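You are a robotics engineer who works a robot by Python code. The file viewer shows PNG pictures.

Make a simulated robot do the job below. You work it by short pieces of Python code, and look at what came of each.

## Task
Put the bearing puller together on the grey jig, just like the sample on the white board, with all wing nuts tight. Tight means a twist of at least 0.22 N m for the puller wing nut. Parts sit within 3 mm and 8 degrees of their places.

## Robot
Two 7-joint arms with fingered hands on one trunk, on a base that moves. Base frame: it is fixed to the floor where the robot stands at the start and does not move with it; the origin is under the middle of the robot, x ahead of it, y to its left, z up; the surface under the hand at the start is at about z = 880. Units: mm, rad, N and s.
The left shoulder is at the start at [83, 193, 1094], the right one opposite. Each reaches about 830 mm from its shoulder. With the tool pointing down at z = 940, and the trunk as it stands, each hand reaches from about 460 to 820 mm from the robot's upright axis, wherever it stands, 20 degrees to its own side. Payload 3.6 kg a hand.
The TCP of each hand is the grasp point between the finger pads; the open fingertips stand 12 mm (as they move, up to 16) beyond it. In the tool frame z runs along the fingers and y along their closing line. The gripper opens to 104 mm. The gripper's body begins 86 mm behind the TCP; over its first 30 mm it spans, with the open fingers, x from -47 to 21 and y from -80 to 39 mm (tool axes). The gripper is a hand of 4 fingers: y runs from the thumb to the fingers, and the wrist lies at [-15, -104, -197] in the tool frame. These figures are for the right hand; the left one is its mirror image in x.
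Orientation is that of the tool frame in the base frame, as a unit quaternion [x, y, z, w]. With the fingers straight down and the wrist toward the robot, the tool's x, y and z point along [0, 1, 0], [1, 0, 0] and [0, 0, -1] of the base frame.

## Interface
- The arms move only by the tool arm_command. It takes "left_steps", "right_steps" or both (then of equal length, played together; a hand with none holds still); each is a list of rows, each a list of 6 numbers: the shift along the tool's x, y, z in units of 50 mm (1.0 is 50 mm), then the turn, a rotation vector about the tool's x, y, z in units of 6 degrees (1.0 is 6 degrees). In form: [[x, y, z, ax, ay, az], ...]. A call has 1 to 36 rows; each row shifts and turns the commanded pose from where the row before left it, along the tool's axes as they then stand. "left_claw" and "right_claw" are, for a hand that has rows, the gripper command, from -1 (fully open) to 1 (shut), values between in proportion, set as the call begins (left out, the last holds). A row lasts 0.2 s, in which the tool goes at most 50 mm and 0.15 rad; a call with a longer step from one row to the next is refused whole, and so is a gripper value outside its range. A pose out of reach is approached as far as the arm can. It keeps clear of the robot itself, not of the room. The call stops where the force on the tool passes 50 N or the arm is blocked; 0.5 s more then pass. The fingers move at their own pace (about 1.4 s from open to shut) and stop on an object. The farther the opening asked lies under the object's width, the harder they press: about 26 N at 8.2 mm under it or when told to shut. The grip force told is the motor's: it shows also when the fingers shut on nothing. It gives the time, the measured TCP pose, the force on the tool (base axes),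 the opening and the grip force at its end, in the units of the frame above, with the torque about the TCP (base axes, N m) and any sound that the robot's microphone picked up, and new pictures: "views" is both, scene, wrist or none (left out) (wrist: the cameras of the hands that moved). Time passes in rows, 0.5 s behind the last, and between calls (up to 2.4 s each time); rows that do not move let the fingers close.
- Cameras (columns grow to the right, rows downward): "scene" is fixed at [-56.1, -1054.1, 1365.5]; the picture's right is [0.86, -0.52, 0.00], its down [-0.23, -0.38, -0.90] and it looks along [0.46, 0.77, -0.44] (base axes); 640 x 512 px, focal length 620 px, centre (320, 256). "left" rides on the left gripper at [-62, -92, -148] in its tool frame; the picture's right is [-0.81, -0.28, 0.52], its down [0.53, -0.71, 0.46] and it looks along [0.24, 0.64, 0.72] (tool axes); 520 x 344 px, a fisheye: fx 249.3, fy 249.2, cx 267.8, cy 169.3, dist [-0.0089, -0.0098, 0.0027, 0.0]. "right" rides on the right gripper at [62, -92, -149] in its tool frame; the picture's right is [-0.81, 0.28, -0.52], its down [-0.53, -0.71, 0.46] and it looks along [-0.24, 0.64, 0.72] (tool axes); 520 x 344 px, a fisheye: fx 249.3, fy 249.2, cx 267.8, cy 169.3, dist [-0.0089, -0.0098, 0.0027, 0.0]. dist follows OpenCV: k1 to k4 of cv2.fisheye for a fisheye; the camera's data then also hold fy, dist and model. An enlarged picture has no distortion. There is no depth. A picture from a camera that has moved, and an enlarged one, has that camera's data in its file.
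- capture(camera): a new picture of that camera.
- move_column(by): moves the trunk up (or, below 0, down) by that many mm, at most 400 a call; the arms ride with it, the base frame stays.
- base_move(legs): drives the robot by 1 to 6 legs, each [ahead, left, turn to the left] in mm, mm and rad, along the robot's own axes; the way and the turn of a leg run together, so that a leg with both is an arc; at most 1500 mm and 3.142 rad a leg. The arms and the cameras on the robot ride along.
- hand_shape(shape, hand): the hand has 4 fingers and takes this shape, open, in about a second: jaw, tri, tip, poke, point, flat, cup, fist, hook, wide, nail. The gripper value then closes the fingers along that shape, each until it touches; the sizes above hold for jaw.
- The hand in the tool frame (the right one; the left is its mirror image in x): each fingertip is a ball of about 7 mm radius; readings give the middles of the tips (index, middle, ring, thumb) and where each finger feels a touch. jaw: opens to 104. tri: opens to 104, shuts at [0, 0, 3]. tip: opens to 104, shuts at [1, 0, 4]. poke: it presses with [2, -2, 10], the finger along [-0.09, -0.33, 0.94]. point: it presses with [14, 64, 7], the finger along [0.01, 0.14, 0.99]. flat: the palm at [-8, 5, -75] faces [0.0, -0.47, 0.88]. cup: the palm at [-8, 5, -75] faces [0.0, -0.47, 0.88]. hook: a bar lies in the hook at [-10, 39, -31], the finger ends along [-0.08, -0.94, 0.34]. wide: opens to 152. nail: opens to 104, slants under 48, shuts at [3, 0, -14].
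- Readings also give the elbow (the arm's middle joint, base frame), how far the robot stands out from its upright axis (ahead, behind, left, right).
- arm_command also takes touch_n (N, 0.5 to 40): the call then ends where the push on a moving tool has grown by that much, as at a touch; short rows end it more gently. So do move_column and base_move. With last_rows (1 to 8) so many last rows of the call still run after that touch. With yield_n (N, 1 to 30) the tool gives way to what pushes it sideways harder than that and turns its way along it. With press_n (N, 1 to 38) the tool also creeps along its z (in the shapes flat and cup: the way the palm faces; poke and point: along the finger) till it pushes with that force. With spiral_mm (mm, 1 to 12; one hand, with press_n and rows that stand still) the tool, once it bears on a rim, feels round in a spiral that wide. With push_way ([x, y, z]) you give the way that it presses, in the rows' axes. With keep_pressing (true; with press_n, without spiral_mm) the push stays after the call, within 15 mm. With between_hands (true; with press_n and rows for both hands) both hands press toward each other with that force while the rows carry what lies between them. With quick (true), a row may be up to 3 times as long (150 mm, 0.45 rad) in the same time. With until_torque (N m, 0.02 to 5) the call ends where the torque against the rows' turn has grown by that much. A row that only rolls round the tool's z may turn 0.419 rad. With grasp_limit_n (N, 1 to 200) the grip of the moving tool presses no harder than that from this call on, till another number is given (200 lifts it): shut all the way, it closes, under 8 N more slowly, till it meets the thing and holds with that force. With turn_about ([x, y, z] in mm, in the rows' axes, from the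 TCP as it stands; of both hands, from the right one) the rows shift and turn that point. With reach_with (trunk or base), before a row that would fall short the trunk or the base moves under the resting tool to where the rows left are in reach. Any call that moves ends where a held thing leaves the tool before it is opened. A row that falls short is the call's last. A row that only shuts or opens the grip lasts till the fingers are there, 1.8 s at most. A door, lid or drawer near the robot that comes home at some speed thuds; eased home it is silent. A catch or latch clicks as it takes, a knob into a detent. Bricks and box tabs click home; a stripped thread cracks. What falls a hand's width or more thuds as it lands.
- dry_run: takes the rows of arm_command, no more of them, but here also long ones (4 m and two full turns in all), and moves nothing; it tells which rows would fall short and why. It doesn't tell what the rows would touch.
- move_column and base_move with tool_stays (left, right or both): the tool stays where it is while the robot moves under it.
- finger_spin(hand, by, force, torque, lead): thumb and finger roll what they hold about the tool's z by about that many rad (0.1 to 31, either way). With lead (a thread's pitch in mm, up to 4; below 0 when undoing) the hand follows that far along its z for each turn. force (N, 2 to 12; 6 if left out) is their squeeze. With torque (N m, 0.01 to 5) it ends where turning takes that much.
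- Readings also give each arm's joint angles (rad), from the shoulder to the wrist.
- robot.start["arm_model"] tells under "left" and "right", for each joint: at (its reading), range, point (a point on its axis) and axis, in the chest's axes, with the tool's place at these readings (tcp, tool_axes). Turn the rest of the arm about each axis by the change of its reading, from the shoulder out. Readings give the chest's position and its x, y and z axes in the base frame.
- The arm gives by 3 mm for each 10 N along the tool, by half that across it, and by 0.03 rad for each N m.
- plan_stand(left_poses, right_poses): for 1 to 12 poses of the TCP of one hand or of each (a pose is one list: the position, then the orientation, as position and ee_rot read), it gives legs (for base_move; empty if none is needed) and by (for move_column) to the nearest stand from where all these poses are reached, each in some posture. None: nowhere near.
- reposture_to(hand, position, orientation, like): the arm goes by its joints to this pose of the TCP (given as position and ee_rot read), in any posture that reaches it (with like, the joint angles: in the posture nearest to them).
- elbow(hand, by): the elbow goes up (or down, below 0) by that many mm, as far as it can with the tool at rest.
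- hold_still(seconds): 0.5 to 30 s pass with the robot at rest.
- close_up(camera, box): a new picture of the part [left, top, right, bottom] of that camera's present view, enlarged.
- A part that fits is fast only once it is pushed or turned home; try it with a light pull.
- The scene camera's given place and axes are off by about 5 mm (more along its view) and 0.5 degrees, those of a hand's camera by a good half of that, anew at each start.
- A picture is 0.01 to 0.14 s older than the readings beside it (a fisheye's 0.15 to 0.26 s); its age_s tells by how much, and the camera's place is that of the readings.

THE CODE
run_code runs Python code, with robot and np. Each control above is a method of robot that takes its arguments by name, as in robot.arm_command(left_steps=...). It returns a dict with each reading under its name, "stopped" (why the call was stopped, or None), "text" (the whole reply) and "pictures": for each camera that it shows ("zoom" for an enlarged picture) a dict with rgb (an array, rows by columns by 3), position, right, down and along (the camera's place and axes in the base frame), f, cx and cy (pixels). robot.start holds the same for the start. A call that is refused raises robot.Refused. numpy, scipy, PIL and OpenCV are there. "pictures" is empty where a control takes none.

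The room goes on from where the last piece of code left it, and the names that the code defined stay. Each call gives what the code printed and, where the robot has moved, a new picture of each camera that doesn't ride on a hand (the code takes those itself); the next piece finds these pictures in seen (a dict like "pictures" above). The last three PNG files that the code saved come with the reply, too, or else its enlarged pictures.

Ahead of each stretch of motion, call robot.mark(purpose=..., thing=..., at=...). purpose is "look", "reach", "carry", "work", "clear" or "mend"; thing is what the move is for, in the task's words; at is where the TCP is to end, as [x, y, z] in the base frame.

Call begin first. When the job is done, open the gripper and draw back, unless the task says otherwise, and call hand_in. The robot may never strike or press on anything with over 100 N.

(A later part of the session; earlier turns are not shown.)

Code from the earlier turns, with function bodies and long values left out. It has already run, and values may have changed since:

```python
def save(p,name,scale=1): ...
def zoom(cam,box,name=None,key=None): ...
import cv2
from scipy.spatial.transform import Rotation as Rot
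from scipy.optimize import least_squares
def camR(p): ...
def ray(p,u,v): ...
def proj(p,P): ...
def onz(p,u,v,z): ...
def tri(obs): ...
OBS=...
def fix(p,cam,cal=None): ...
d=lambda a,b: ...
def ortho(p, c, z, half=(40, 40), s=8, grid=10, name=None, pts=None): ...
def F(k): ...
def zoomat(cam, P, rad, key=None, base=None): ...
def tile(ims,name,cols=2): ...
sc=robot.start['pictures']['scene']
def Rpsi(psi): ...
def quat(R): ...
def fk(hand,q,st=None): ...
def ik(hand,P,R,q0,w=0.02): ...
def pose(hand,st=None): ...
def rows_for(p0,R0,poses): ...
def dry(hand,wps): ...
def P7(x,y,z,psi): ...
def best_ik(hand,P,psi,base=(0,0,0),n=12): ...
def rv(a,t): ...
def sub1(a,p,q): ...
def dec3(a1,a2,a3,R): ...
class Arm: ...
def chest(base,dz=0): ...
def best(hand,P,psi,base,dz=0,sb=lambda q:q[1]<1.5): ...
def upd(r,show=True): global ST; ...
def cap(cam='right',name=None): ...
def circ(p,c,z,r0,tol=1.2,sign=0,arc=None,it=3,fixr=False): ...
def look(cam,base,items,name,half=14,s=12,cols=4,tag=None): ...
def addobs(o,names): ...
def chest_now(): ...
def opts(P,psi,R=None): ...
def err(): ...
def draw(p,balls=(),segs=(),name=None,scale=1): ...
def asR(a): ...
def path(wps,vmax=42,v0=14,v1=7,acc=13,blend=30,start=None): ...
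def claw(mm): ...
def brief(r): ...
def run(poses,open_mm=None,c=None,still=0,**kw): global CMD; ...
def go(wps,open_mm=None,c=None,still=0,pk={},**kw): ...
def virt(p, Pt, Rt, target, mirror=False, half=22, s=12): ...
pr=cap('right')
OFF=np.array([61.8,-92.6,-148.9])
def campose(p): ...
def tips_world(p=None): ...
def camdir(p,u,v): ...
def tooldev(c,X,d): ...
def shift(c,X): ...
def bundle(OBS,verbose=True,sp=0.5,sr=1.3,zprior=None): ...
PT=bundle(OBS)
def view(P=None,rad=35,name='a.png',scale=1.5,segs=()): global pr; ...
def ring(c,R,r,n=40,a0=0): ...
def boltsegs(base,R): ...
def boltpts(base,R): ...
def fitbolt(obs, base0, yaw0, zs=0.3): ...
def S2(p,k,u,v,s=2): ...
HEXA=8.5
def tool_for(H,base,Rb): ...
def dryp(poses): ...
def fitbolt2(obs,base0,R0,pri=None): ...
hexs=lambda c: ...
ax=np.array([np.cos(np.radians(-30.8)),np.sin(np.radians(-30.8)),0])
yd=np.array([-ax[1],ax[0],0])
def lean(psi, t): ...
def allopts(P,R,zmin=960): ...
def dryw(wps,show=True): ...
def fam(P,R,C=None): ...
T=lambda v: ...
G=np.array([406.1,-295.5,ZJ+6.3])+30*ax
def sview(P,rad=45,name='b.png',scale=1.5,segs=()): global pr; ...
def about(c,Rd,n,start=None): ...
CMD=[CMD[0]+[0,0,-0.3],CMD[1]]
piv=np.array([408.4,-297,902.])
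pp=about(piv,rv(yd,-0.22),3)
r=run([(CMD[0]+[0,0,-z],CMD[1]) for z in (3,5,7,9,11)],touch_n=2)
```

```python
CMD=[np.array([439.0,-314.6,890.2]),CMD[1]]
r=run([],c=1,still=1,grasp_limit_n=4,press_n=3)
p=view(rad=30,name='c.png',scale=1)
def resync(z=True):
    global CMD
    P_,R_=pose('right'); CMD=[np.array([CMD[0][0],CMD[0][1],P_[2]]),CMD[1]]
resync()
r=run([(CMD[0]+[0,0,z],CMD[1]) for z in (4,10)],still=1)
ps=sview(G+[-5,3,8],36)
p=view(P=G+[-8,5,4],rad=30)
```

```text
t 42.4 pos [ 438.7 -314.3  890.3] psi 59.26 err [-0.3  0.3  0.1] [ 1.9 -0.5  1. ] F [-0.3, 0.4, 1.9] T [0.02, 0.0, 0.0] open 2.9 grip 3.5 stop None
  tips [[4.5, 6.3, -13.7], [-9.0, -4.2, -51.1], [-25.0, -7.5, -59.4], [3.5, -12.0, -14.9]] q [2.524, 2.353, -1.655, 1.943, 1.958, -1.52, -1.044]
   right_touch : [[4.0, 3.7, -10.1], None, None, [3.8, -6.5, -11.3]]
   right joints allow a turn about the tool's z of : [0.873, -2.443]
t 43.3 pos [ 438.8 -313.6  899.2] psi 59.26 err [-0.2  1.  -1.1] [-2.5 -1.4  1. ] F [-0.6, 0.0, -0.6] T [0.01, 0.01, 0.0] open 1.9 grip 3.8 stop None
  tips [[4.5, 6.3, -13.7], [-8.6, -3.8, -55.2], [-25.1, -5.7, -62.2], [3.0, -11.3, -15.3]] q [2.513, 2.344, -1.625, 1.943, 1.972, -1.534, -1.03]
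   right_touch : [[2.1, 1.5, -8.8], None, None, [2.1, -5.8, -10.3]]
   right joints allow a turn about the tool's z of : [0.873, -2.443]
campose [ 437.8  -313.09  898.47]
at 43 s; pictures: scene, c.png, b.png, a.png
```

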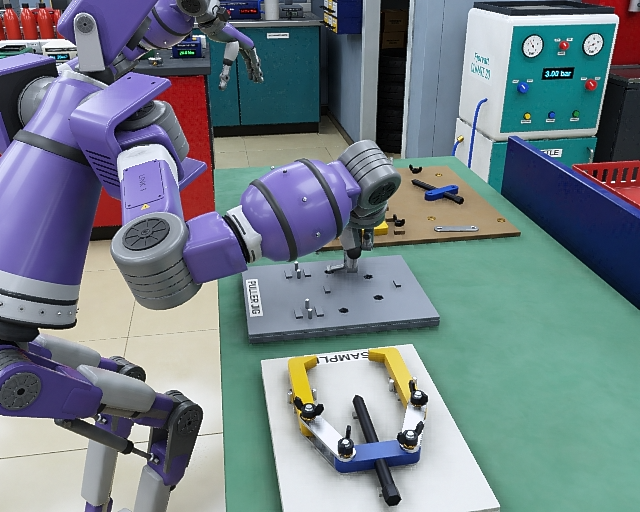

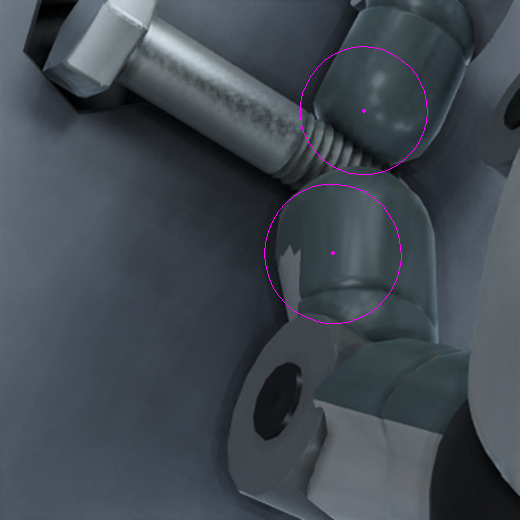

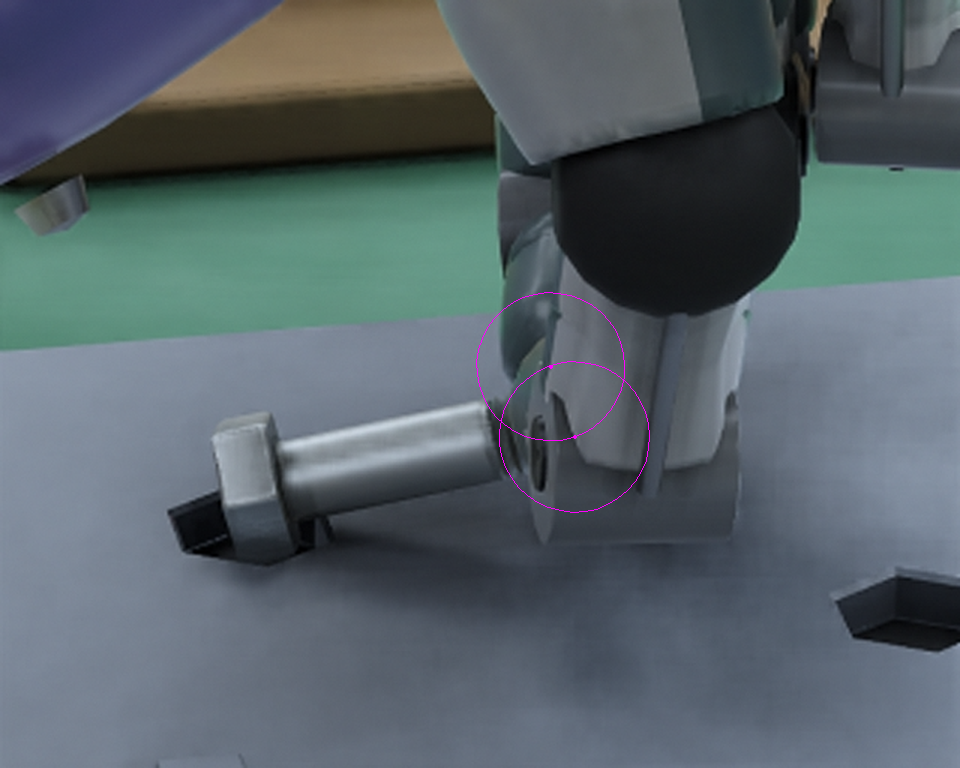

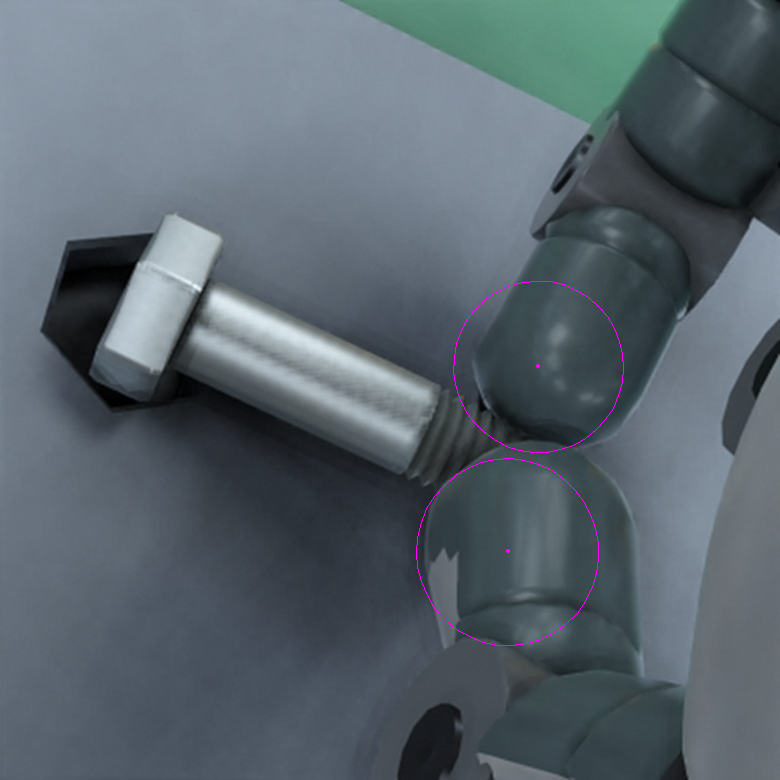

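```python
g0=CMD[0].copy(); th0=np.radians(14); L=34.5
pp=[]
for f in [0.1,0.24,0.39,0.54,0.69,0.83,0.94,1.0]:
    th=th0+f*(np.pi/2-th0)
    pp.append((g0+L*((np.cos(th)-np.cos(th0))*ax+(np.sin(th)-np.sin(th0))*np.array([0,0,1]))+f*2.2*ax,CMD[1]))
print(pp[-1][0]); robot.mark(purpose='mend',thing='bolt',at=pp[-1][0].tolist())
r=run(pp,still=1)
h=PT['H1']
ps=sview(h+[0,0,15],32)
p=view(P=h+[0,0,12],rad=28)
```

```text
[ 412.14 -298.59  926.45]
t 45.3 pos [ 413.3 -296.9  926.4] psi 59.26 err [ 1.16  1.69 -0.05] [-2.5 -1.4  1. ] F [0.1, -0.3, 1.0] T [0.02, 0.01, 0.02] open 1.9 grip 4.1 stop None
  tips [[4.5, 6.3, -13.7], [-8.6, -3.8, -55.2], [-25.1, -5.7, -62.2], [3.0, -11.3, -15.3]] q [2.503, 2.41, -1.522, 2.053, 2.018, -1.593, -0.955]
   right_touch : [[2.1, 1.1, -8.7], None, None, [1.9, -6.0, -10.8]]
   right joints allow a turn about the tool's z of : [0.524, -2.443]
campose [ 410.99 -298.    924.93]
at 45 s; pictures: scene, b.png, a.png
```

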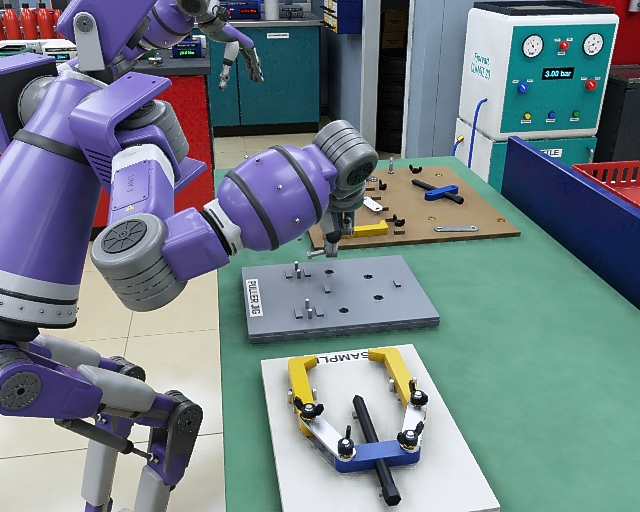

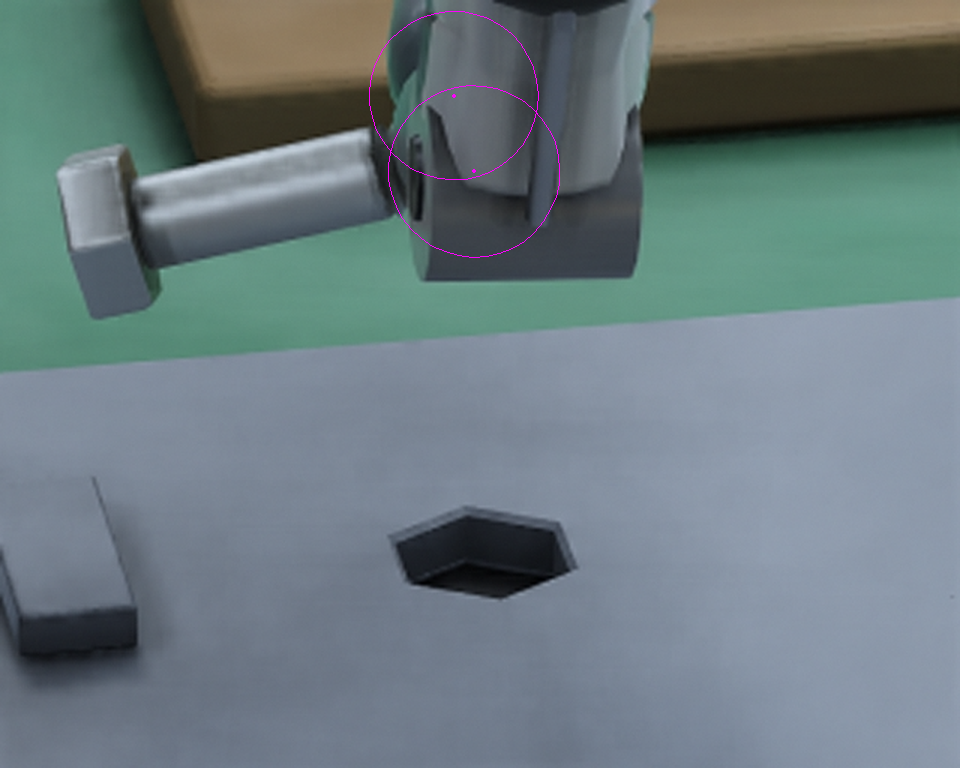

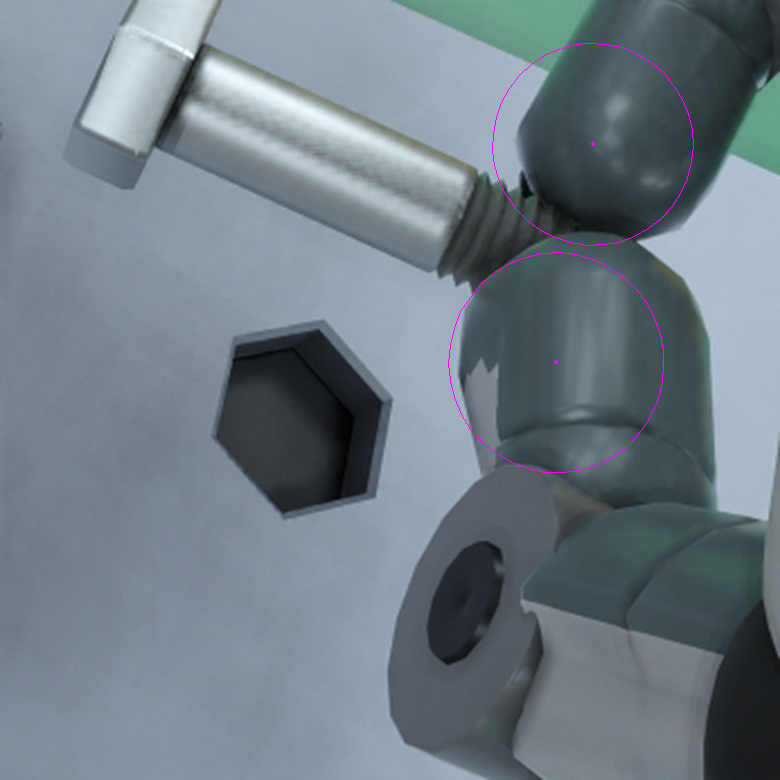

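```python
P_,R_=campose(pr)
mid=P_+R_@np.array([22,-2,-4.])
p=zoomat('right',mid,24,base=pr); save(p,'a.png',2)
ps=zoomat('scene',mid,24,base=sc); save(ps,'b.png',2)
def hexfit(p,c,z,r0=8.35,yaw=HEXA,tol=1.6):
    # outer edge of the pocket's chamfer
    c=np.array(c[:2],float); g=cv2.GaussianBlur(p['rgb'].astype(np.float32).sum(2),(0,0),0.7); ap=r0*np.cos(np.pi/6)
    for it in range(3):
        N=[];E=[]
        for k in range(6):
            a=np.radians(yaw+30+60*k); n=np.array([np.cos(a),np.sin(a)]); t=np.array([-n[1],n[0]])
            rs=np.arange(ap-tol,ap+tol,0.04); ts=np.linspace(-2.8,2.8,9)
            X=c+rs[None,:,None]*n+ts[:,None,None]*t; uv=proj(p,np.concatenate([X,np.full(X.shape[:2]+(1,),z)],2)).astype(np.float32)
            s=cv2.remap(g,uv[...,0],uv[...,1],cv2.INTER_CUBIC); dv=(s[:,4:]-s[:,:-4])
            for i in range(len(ts)):
                d_=dv[i]; pk=[j for j in range(1,len(d_)-1) if d_[j]>=d_[j-1] and d_[j]>=d_[j+1] and d_[j]>0.3*d_.max()]
                if pk: E.append(X[i,pk[-1]+2]); N.append(k)
        E=np.array(E);N=np.array(N)
        s_=least_squares(lambda x:((E-x[:2])*np.stack([np.cos(np.radians(x[3]+30+60*N)),np.sin(np.radians(x[3]+30+60*N))],1)).sum(1)-x[2],[c[0],c[1],ap,yaw],loss='cauchy',f_scale=0.1)
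        c=s_.x[:2];ap=s_.x[2];tol=max(0.8,tol*0.6)
    return np.array([c[0],c[1],z]),s_.x[2],s_.x[3],float(np.median(np.abs(s_.fun)))
for n in ['H1','H2','H3','H4']:
    q=zoomat('right',PT[n],16,base=pr,key='v4'+n); print(n,PT[n],hexfit(q,PT[n],PT[n][2],tol=2.5))
```

```text
H1 [ 408.32 -298.35  900.04] (array([ 406.49, -298.37,  900.04]), np.float64(7.317761899210016), np.float64(8.480794552388687), 0.020686452257836052)
H2 [ 452.46 -344.69  900.01] (array([ 451.18, -342.48,  900.01]), np.float64(8.955890193959803), np.float64(8.617473818714085), 0.17963086921877292)
H3 [ 428.56 -406.17  900.02] (array([ 426.35, -405.13,  900.02]), np.float64(7.304634079047522), np.float64(8.579834176667966), 0.022370712558148043)
Traceback (most recent call last):
  File "code49", line 24, in <module>
    q=zoomat('right',PT[n],16,base=pr,key='v4'+n); print(n,PT[n],hexfit(q,PT[n],PT[n][2],tol=2.5))
  File "code10", line 29, in zoomat
    p=robot.close_up(camera=cam,box=[int(round(t)) for t in box])['pictures']['zoom']
      ~~~~~~~~~~~~~~^^^^^^^^^^^^^^^^^^^^^^^^^^^^^^^^^^^^^^^^^^^^^
Refused: 353 is not a number from 0 to 344
at 45 s; pictures: a.png, b.png
```

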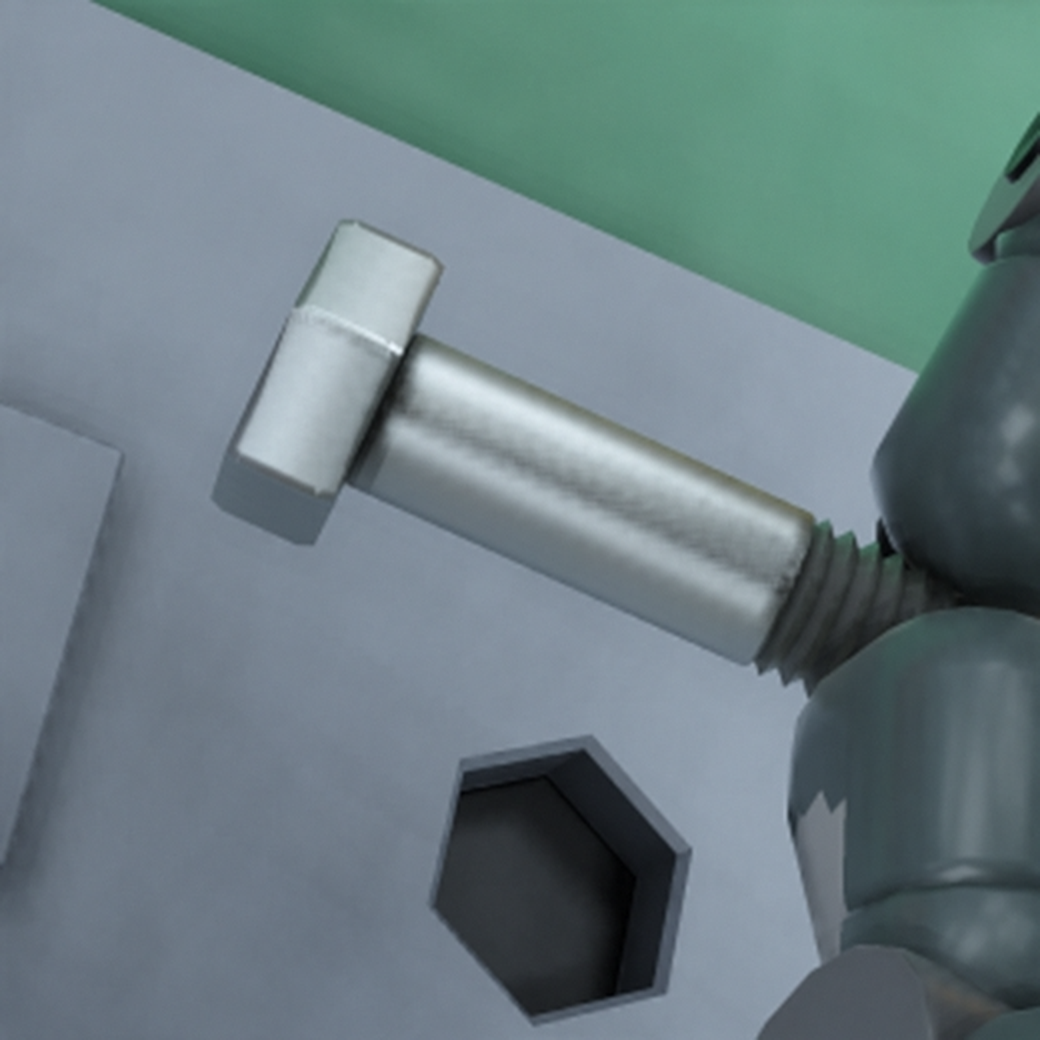

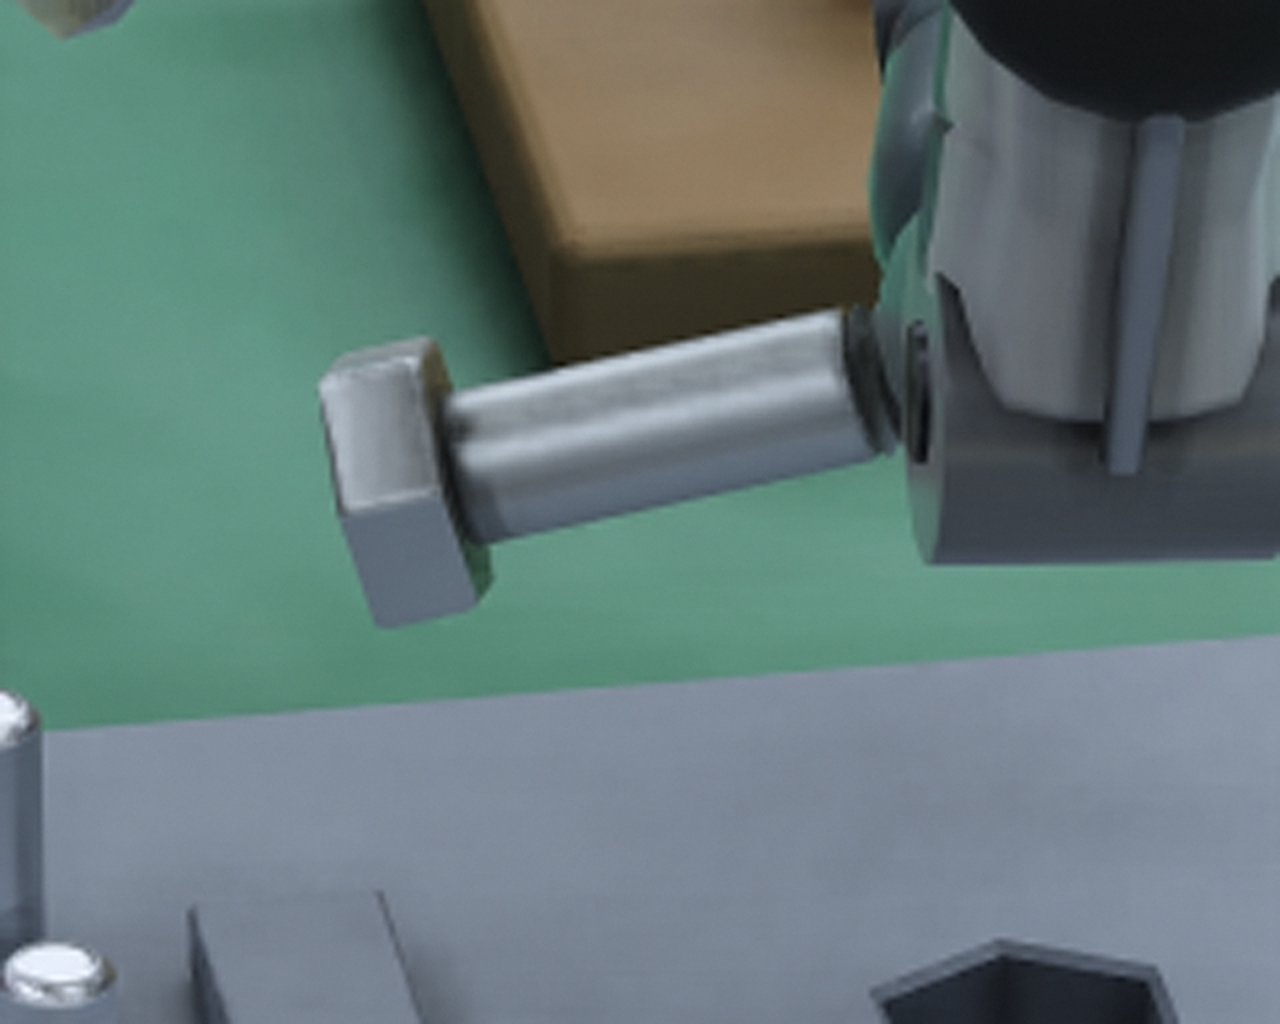

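```python
for n in ['H1','H3']:
    c=hexfit(F('v4'+n),PT[n]+[-2,0.5,0],PT[n][2])[0]; uv=proj(F('v4'+n),c); OBS[n].append(('v4'+n,float(uv[0]),float(uv[1])))
ZP={'H1':(897.5,0.4)}
PT=bundle(OBS,sp=0.7,sr=1.5,zprior=ZP)
ZJ=PT['H1'][2]; ZB=PT['W1'][2]-1.6
def raw(p,cam):  # undo the fix that was in force when p was taken
    return p
pH=fix(dict(p,position=pr['position'],right=pr['right'],down=pr['down'],along=pr['along']),'right')
pS=fix(dict(ps,position=sc['position'],right=sc['right'],down=sc['down'],along=sc['along']),'scene')
c=hexfit(pH,PT['H1'],ZJ)[0]; print('station offset',c-PT['H1']); dS=PT['H1']-c
pH['position']=pH['position']+dS
ob=[S2(pH,'b',*q) for q in [(210,499),(233,456),(295,308),(343,217)]]+[S2(pH,'t',*q) for q in [(313,548),(333,497),(402,350),(444,266)]]
ob+=[S2(pS,'b',*q) for q in [(318,384),(339,517),(379,630)]]+[S2(pS,'t',*q) for q in [(432,336),(441,492),(477,606)]]
a0=np.cos(0.26)*ax+np.sin(0.26)*np.array([0,0,1]); R0=np.array([np.cross(yd,a0),yd,a0]).T@rv([0,0,1],-0.3+np.pi)
def boltpts(base,R): return ring(base+5.3*R[:,2],R,7.5,6)[:6], ring(base,R,7.5,6)[:6], base+40.0*R[:,2]
bb,Rb=fitbolt2(ob,np.array([381,-284,925.]),R0)
draw(pH,segs=boltsegs(bb,Rb)+[ring(bb+26*Rb[:,2],Rb,4)]+hexs(PT['H1']),name='a.png',scale=1.5); draw(pS,segs=boltsegs(bb,Rb)+[ring(bb+26*Rb[:,2],Rb,4)]+hexs(PT['H1']),name='b.png',scale=1.5)
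P_,R_=campose(pr); print('campose corrected',P_+dS,'cmd',CMD[0]); HB=(R_.T@(bb-P_-dS),R_.T@Rb); print(HB)
```

```text
scene [-0.32 -0.22  3.24 -2.96 -5.82  2.44] [2.19 1.55 2.61 1.49 1.9  1.63]
left [ 0.52  0.23  1.19  4.64 -0.01 -0.53] [0.98 1.08 1.25 2.54 2.66 2.33]
right [-3.25 -0.82 -0.99  1.13  1.82 -1.41] [0.77 0.75 0.93 2.12 2.16 1.93]
('left', 440.0, 5.0, 1231.0) [ 0.08 -0.27  0.18  0.55  0.02 -0.08]
('right', 277.0, -281.0, 1263.0) [-0.43  0.19 -0.05  1.05  0.41  0.36]
('right', 310.0, -346.0, 1074.0) [ 0.68  0.13 -0.45 -0.33  0.34 -0.54]
('right', 425.0, -88.0, 1264.0) [ 0.01  0.47 -0.31 -1.23 -0.12 -0.32]
('right', 538.0, -23.0, 1096.0) [-1.    0.14  0.19 -0.14 -0.47  0.29]
('right', 540.0, -19.0, 1149.0) [ 0.08 -0.55  0.4   0.25 -0.21  0.08]
B1 [796.42  57.95 931.44] [1.37 1.03 0.82]
B2 [650.01 -25.3  931.46] [1.03 0.78 0.81]
B3 [652.03  27.34 931.42] [1.07 0.82 0.82]
B4 [628.24  53.96 931.43] [1.06 0.84 0.82]
W1 [ 501.22 -124.31  892.46] [0.94 0.72 0.67]
W2 [ 701.88 -201.84  892.43] [1.09 0.89 0.68]
W3 [ 810.59 -279.24  892.38] [1.32 1.08 0.69]
W4 [883.85 -11.01 892.45] [1.47 1.12 0.7 ]
JA [ 483.1  -175.1   904.79] [0.94 0.73 0.68]
JB [577.11 -84.56 904.81] [0.96 0.73 0.68]
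C1 [ 766.48 -119.92  904.81] [1.19 0.95 0.79]
C2 [ 832.44 -115.81  904.84] [1.22 1.04 0.79]
LAa [ 679.21 -251.33  894.67] [1.1  0.9  0.71]
LAb [ 734.67 -283.25  894.68] [1.13 0.97 0.71]
LBa [639.3  -61.96 898.32] [1.08 0.83 0.86]
LBb [ 628.32 -124.56  901.18] [1.04 0.81 0.78]
LCa [571.26  62.94 900.4 ] [1.13 0.93 1.04]
LCb [538.63   7.47 900.24] [1.03 0.81 0.95]
LDa [731.95 103.13 895.28] [1.47 1.14 1.14]
LDb [733.55  38.99 895.02] [1.35 1.   1.08]
H1 [ 408.29 -298.6   897.6 ] [0.95 0.79 0.41]
H2 [ 452.4  -344.97  897.59] [0.98 0.8  0.45]
H3 [ 428.32 -406.39  897.57] [1.02 0.83 0.45]
H4 [ 364.52 -410.38  897.59] [1.03 0.85 0.45]
P1 [ 365.8  -266.98  912.04] [0.98 0.82 0.57]
P2 [ 355.62 -293.14  912.03] [0.99 0.83 0.56]
P3 [ 321.89 -378.54  912.02] [1.05 0.9  0.56]
P4 [ 311.79 -404.59  911.99] [1.06 0.92 0.56]
station offset [-0.75  0.3   0.  ]
base [ 378.91 -283.78  926.97] axis [ 0.81 -0.52  0.25] vertex [-0.13  0.25  0.96] rms 0.63
campose corrected [ 411.74 -298.3   924.93] cmd [ 412.14 -298.59  926.45]
(array([35.64, -4.34, -2.08]), array([[ 0.24,  0.07, -0.97],
       [ 0.15, -0.99, -0.03],
       [-0.96, -0.13, -0.25]]))
at 45 s; pictures: a.png, b.png
```

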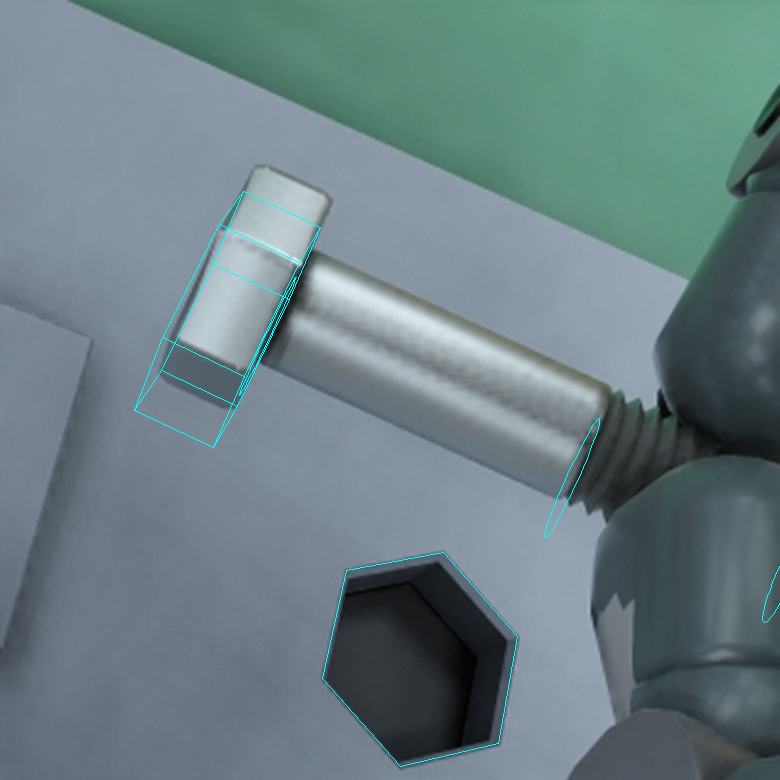

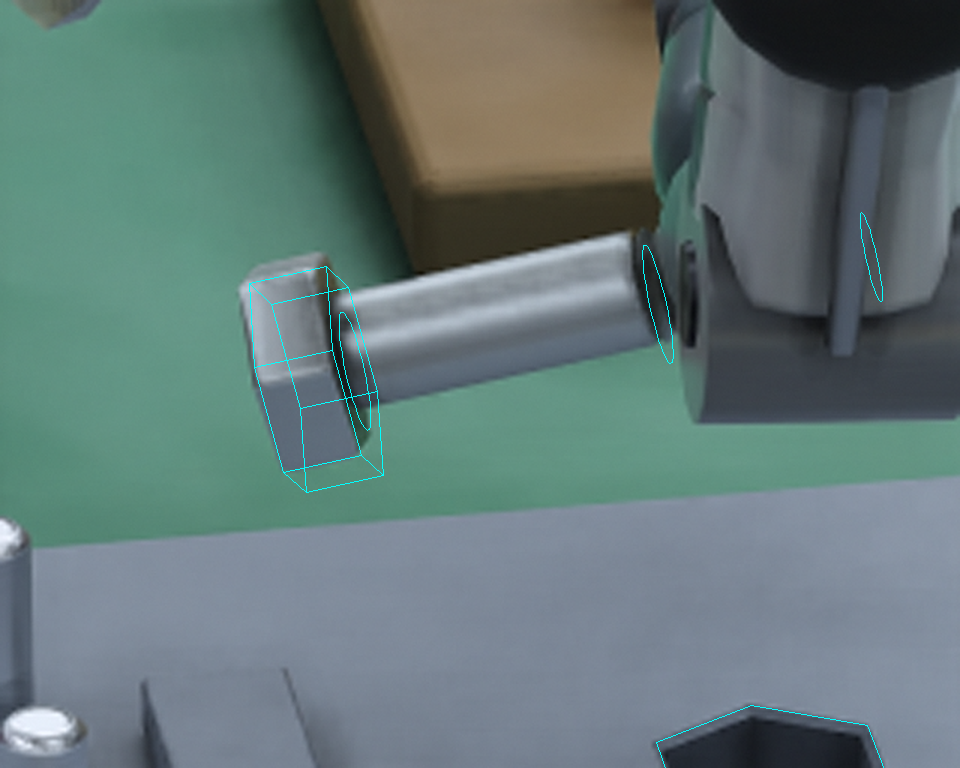

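```python
def fitbolt3(obs,base0,R0,thru=None,rolls=(0,15,30,45),zs=None):
    best_=None
    for ro in rolls:
        R1=R0@rv([0,0,1],np.radians(ro))
        def mk(x): return np.array(x[:3]),Rot.from_rotvec(x[3:]).as_matrix()@R1
        def res(x):
            b0,R=mk(x); t,b_,tip=boltpts(b0,R); out=[]
            for p,k,u,v in obs:
                C_={'t':t,'b':b_,'tip':tip[None]}[k]; e=proj(p,C_)-[u,v]; e=e[np.linalg.norm(e,axis=1).argmin()]
                out+=list(e*np.linalg.norm(C_[0]-p['position'])/p['f']/0.2)
            if thru is not None: out+=list((R.T@(thru-b0))[:2]/0.5)
            return out+list((x[:3]-base0)/[10,10,zs or 10])+list(x[3:]/0.5)
        s=least_squares(res,list(base0)+[0,0,0])
        if best_ is None or s.cost<best_[0]: best_=(s.cost,mk(s.x),0.2*np.sqrt(np.mean(s.fun**2)))
    b_,R=best_[1]; print('base',b_,'axis',R[:,2],'vertex',R[:,0],'rms %.2f'%best_[2]); return b_,R
bb,Rb=fitbolt3(ob,np.array([380,-282,927.]),R0,thru=P_+dS+R_@np.array([2,-2.4,-9.7]))
draw(pH,segs=boltsegs(bb,Rb)+[ring(bb+26*Rb[:,2],Rb,4)]+hexs(PT['H1']),name='a.png',scale=1.5); draw(pS,segs=boltsegs(bb,Rb)+[ring(bb+26*Rb[:,2],Rb,4)]+hexs(PT['H1']),name='b.png',scale=1.5)
HB=(R_.T@(bb-P_-dS),R_.T@Rb); print(HB)
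def psi_of(R): return np.degrees(np.arctan2(R[1,1],R[0,1]))
for hn in ['H1','H2','H3','H4']:
    for k in range(6):
        Pt,Rt=tool_for(HB,PT[hn]+[0,0,-5],rv([0,0,1],np.radians(HEXA+60*k)))
        a,b_=fam(Pt,Rt)
        if max(a[0],b_[0])>-0.1: print(hn,k,'psi %.0f'%psi_of(Rt),'A %.2f'%a[0],a[1],a[2].round(),'B %.2f'%b_[0],'cam',(Pt+Rt@OFF).round(),dryw([(CMD[0]+[0,0,15],lean(75,20)),(Pt+[0,0,25],Rt),(Pt,Rt)],False))
```

```text
base [ 379.68 -281.71  927.42] axis [ 0.83 -0.5   0.22] vertex [-0.29 -0.06  0.95] rms 0.33
(array([36.04, -2.16, -2.53]), array([[ 0.22, -0.04, -0.98],
       [-0.2 , -0.98, -0.01],
       [-0.96,  0.2 , -0.22]]))
H1 3 psi 87 A 0.34 [ 0.61  2.22 -1.93  2.16 -2.03 -1.66  1.67] [ 288. -326. 1261.] B 0.18 cam [ 255. -381.  900.] False
H1 4 psi 147 A 0.07 [ 2.25  2.22 -1.93  1.49  2.79 -1.94  2.89] [ 148. -378. 1067.] B 0.07 cam [ 403. -472.  900.] False
H2 3 psi 87 A 0.36 [ 0.68  2.21 -1.85  1.96 -1.98 -1.6   1.88] [ 281. -332. 1255.] B 0.20 cam [ 299. -427.  900.] False
H2 4 psi 147 A -0.06 [ 0.82  1.89 -1.49  1.12 -2.89 -2.06  2.2 ] [ 304. -364. 1161.] B -0.06 cam [ 447. -519.  900.] False
H3 1 psi -33 A 0.09 [ 0.52  2.07 -0.8   2.36  0.71 -1.91  1.35] [ 336. -330. 1223.] B -0.17 cam [ 434. -233.  900.] False
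H3 2 psi 27 A 0.03 [ 0.51  2.26 -1.69  2.49 -0.86 -1.65  1.64] [ 310. -313. 1270.] B 0.03 cam [ 281. -315.  900.] False
H3 3 psi 87 A 0.38 [ 0.97  2.18 -2.06  1.7  -2.11 -1.63  2.06] [ 237. -351. 1235.] B 0.12 cam [ 275. -488.  900.] False
H4 2 psi 27 A 0.03 [ 0.51  2.18 -1.97  2.48 -1.06 -1.84  1.68] [ 304. -327. 1251.] B 0.03 cam [ 217. -319.  900.] False
H4 3 psi 87 A 0.29 [ 1.2   2.27 -2.28  1.68 -2.28 -1.65  2.06] [ 184. -352. 1233.] B 0.12 cam [ 211. -492.  900.] False
at 45 s; pictures: scene, a.png, b.png
```

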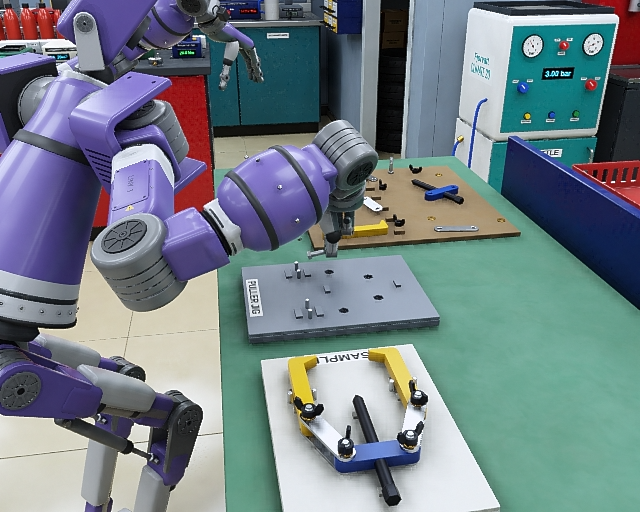

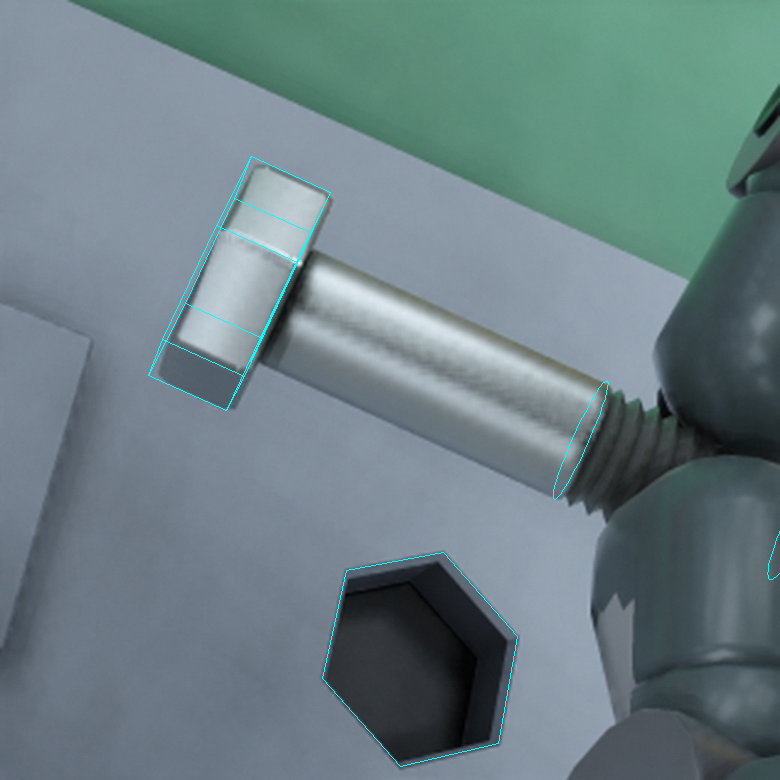

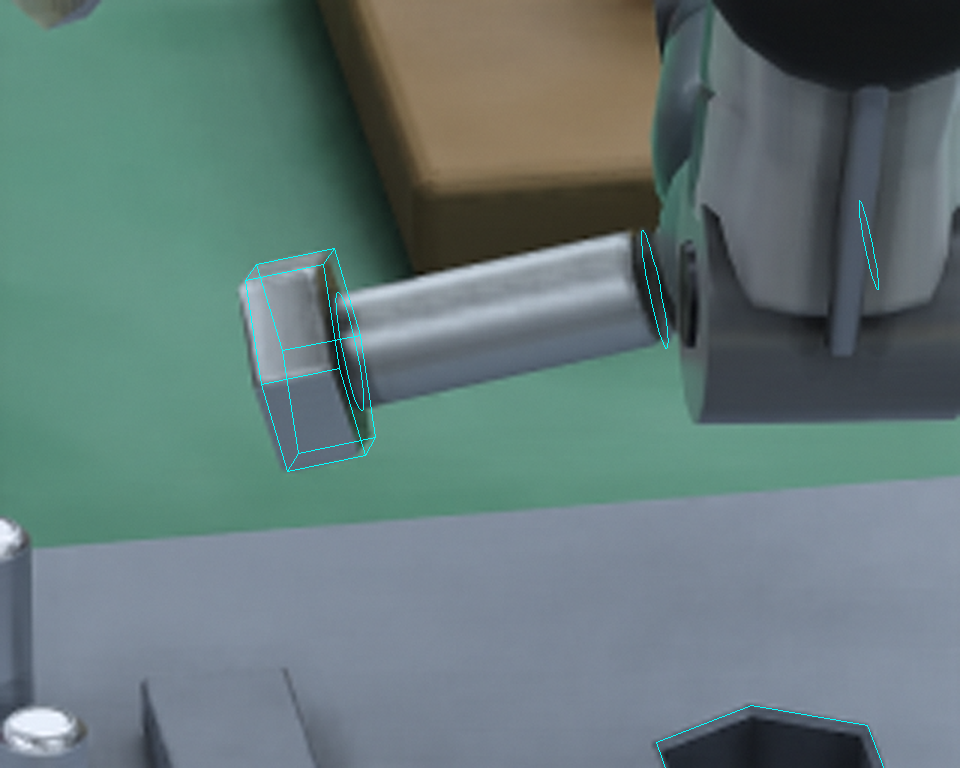

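```python
r1=F('r1')
BLK=np.mean([onz(r1,*q,ZJ+4) for q in [(198,277),(233,316),(215,336),(180,297)]],0); print(BLK,[onz(r1,*q,ZJ+4) for q in [(198,277),(233,316),(215,336),(180,297)]])
print('block from scene',tri([(r1,206,306),(F('j1'),231,235)]))
for dirn in (-21.5,-35):
    a_=np.array([np.cos(np.radians(dirn)),np.sin(np.radians(dirn)),0]); psi=dirn+90
    G2=BLK+9.5*a_+[0,0,5]
    a,b_=fam(G2,lean(psi,-42)); print(dirn,'pick A %.2f'%a[0],a[1],a[2].round())
    for hn in ['H1','H2','H3','H4']:
        for ps_ in (68.5,128.5):
            a,b_=fam(PT[hn]+[0,0,28],lean(ps_,43.5))
            print('  ',hn,ps_,'A %.2f'%a[0],a[1],dryw([(G2,lean(psi,-8)),(G2,lean(psi,-42)),(G2+[0,0,40],lean((psi+ps_)/2,0)),(PT[hn]+[0,0,45],lean(ps_,43.5)),(PT[hn]+[0,0,28],lean(ps_,43.5))],False))
```

```text
[ 372.81 -350.    901.6 ] [array([ 379.64, -343.21,  901.6 ]), array([ 373.76, -359.23,  901.6 ]), array([ 366.02, -356.65,  901.6 ]), array([ 371.81, -340.89,  901.6 ])]
block from scene (array([ 372.8 , -349.71,  902.06]), [0.08054201990610303, 0.08054201990610417])
-21.5 pick A 0.20 [ 1.48  1.99 -1.5   1.33  2.64 -1.81 -1.41] [ 242. -378. 1157.]
   H1 68.5 A -0.05 [ 0.59  2.61 -1.8   2.37 -1.98 -1.13  2.37] False
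   H1 128.5 A 0.19 [ 2.08  2.37 -1.61  1.8   2.54 -1.64 -2.75] True
   H2 68.5 A 0.03 [ 0.53  2.54 -1.68  2.16 -1.94 -1.16  2.53] False
   H2 128.5 A 0.22 [ 2.13  2.19 -1.61  1.5   2.51 -1.76 -2.79] True
   H3 68.5 A 0.15 [ 0.51  2.42 -1.81  1.93 -1.99 -1.34  2.58] False
   H3 128.5 A 0.05 [ 2.12  2.14 -1.62  1.21  2.48 -1.94 -2.95] True
   H4 68.5 A 0.19 [ 0.52  2.37 -2.02  1.93 -2.04 -1.5   2.45] False
   H4 128.5 A 0.07 [ 0.59  2.16 -1.77  1.31 -2.8  -1.81  2.28] True
-35 pick A 0.23 [ 1.75  2.07 -1.65  1.34  2.64 -1.75 -1.22] [ 204. -382. 1139.]
   H1 68.5 A -0.05 [ 0.59  2.61 -1.8   2.37 -1.98 -1.13  2.37] False
   H1 128.5 A 0.19 [ 2.08  2.37 -1.61  1.8   2.54 -1.64 -2.75] True
   H2 68.5 A 0.03 [ 0.53  2.54 -1.68  2.16 -1.94 -1.16  2.53] False
   H2 128.5 A 0.22 [ 2.13  2.19 -1.61  1.5   2.51 -1.76 -2.79] True
   H3 68.5 A 0.15 [ 0.51  2.42 -1.81  1.93 -1.99 -1.34  2.58] False
   H3 128.5 A 0.05 [ 2.12  2.14 -1.62  1.21  2.48 -1.94 -2.95] True
   H4 68.5 A 0.19 [ 0.52  2.37 -2.02  1.93 -2.04 -1.5   2.45] False
   H4 128.5 A 0.07 [ 0.59  2.16 -1.77  1.31 -2.8  -1.81  2.28] True
at 45 s; pictures: scene
```

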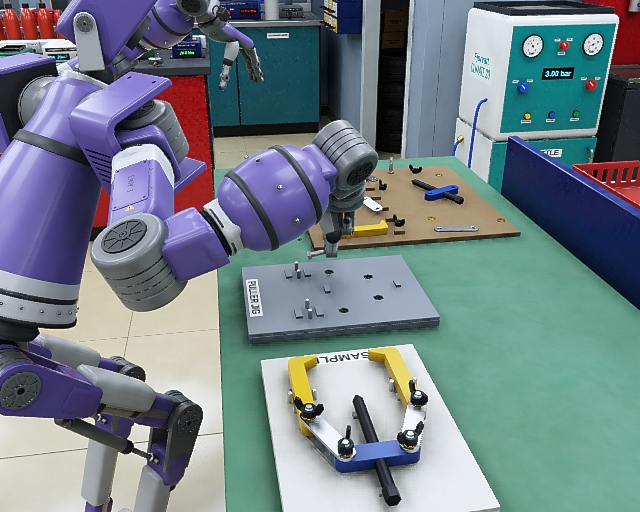

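```python
ax=np.array([np.cos(np.radians(-21.5)),np.sin(np.radians(-21.5)),0]); yd=np.array([-ax[1],ax[0],0]); ez=np.array([0,0,1.])
HBc=(CMD[1].T@(bb-CMD[0]),CMD[1].T@Rb); print(HBc[0])
el=np.degrees(np.arcsin(-HBc[1][2,2])); Rt=lean(68.5,-(el-3.5)); print(el,Rt@HBc[1][:,2])
base=BLK-24.5*ax+0.8*yd; base[2]=ZJ+7.3
Pt=base-Rt@HBc[0]; print(Pt)
robot.mark(purpose='mend',thing='bolt',at=Pt.tolist())
r=go([(np.array([Pt[0],Pt[1],CMD[0][2]-4]),Rt),(Pt+[0,0,4],Rt)],pk=dict(vmax=30,v1=5),still=1)
ps=sview(BLK+[0,0,8],32,segs=boltsegs(CMD[0]+Rt@HBc[0],Rt@HBc[1]))
p=view(P=BLK+[-5,2,6],rad=28)
```

```text
[36.52 -2.12 -0.97]
12.73367951054066 [ 0.93 -0.37  0.06]
[ 384.48 -351.46  898.09]
t 46.8 pos [ 383.4 -350.4  901.7] psi 68.47 err [-1.08  1.06 -0.39] [ 1.5 -2.4 -0.4] F [0.2, 0.5, -0.8] T [-0.01, -0.02, -0.03] open 1.4 grip 3.9 stop None
  tips [[4.3, 5.7, -12.0], [-8.9, -2.0, -55.2], [-25.1, -5.7, -62.2], [3.0, -11.3, -15.3]] q [2.309, 2.332, -1.573, 1.744, 2.154, -1.719, -1.29]
   right_touch : [[2.1, 1.4, -8.8], None, None, [3.3, -6.2, -9.3]]
   right joints allow a turn about the tool's z of : [0.698, -1.92]
campose [ 381.21 -352.11  903.07]
at 47 s; pictures: scene, b.png, a.png
```

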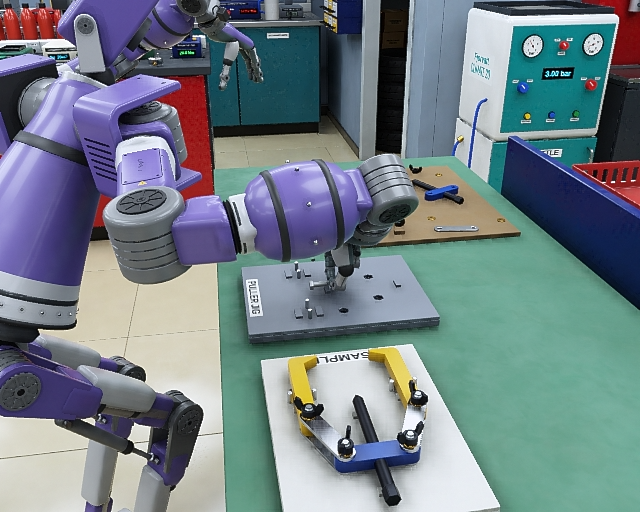

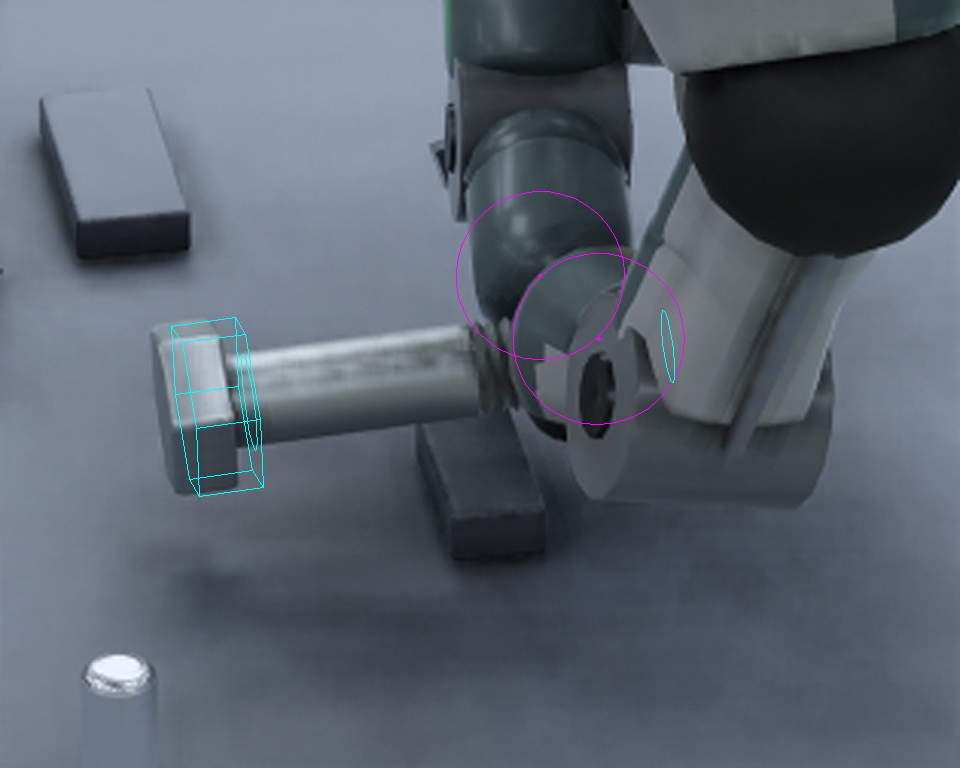

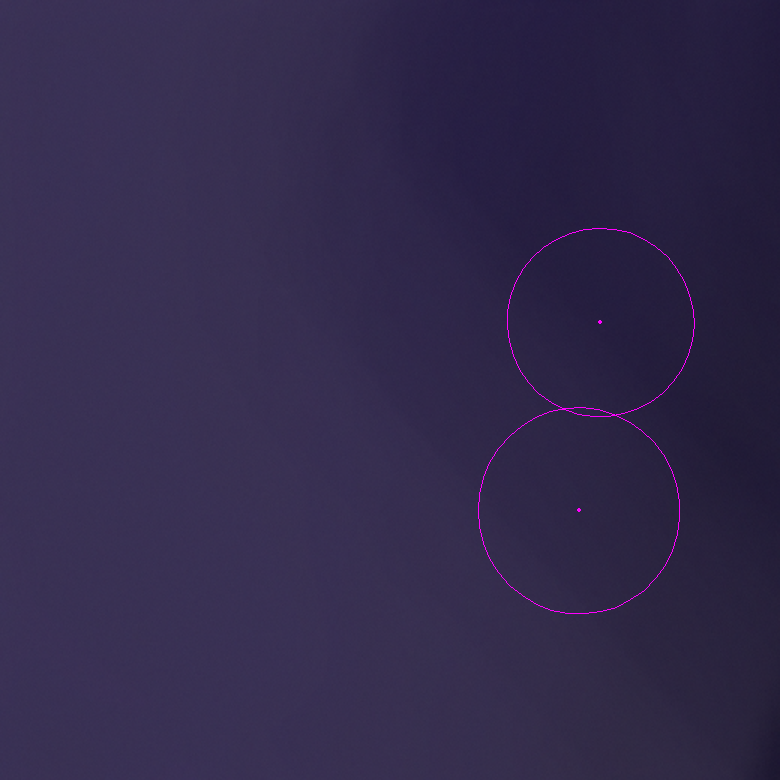

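```python
c0=CMD[0].copy()
r=run([(c0+0.8*ax+[0,0,-z],CMD[1]) for z in (2,3.5,5,6.5)],touch_n=1.2)
resync()
ps=sview(BLK+[0,0,8],32,name='a.png')
r=run([],open_mm=22,still=1)
ps=sview(BLK+[0,0,8],32)
```

```text
t 48.4 pos [ 385.1 -351.8  895.7] psi 68.47 err [-0.12 -0.05  0.11] [ 1.5 -2.4 -0.4] F [1.3, 0.3, 0.8] T [0.02, -0.03, 0.0] open 1.4 grip 4.3 stop stopped in row 4 (right hand): the force on the tool changed by as much as was asked; the commanded pose now lies on the row's line, as far along as the tool got
  tips [[3.7, 6.4, -14.3], [-8.9, -2.0, -55.2], [-25.1, -5.7, -62.2], [3.0, -11.3, -15.3]] q [2.314, 2.328, -1.595, 1.74, 2.145, -1.703, -1.299]
   right_touch : [[1.6, -0.2, -10.2], None, None, [1.6, -6.0, -11.2]]
   right joints allow a turn about the tool's z of : [0.698, -1.92]
   stopped in row 4 (right hand) : the force on the tool changed by as much as was asked; the commanded pose now lies on the row's line, as far along as the tool got
campose [ 383.38 -349.95  894.49]
t 49.8 pos [ 385.  -351.8  895.5] psi 68.47 err [-0.22 -0.05 -0.2 ] [ 1.5 -2.4 -0.4] F [0.8, -0.6, 0.8] T [0.01, 0.0, -0.02] open 22.4 grip 0.1 stop None
  tips [[2.2, 18.6, -13.6], [-8.1, -3.9, -47.9], [-25.2, -6.9, -56.4], [1.8, -19.5, -14.7]] q [2.314, 2.328, -1.595, 1.74, 2.145, -1.703, -1.299]
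   left_mean force : [0.25, 0.05, -0.01]
   right_mean force : [-0.21, 0.01, 0.35]
   right joints allow a turn about the tool's z of : [0.698, -1.92]
campose [ 383.31 -350.05  894.3 ]
at 50 s; pictures: scene, a.png, b.png
```

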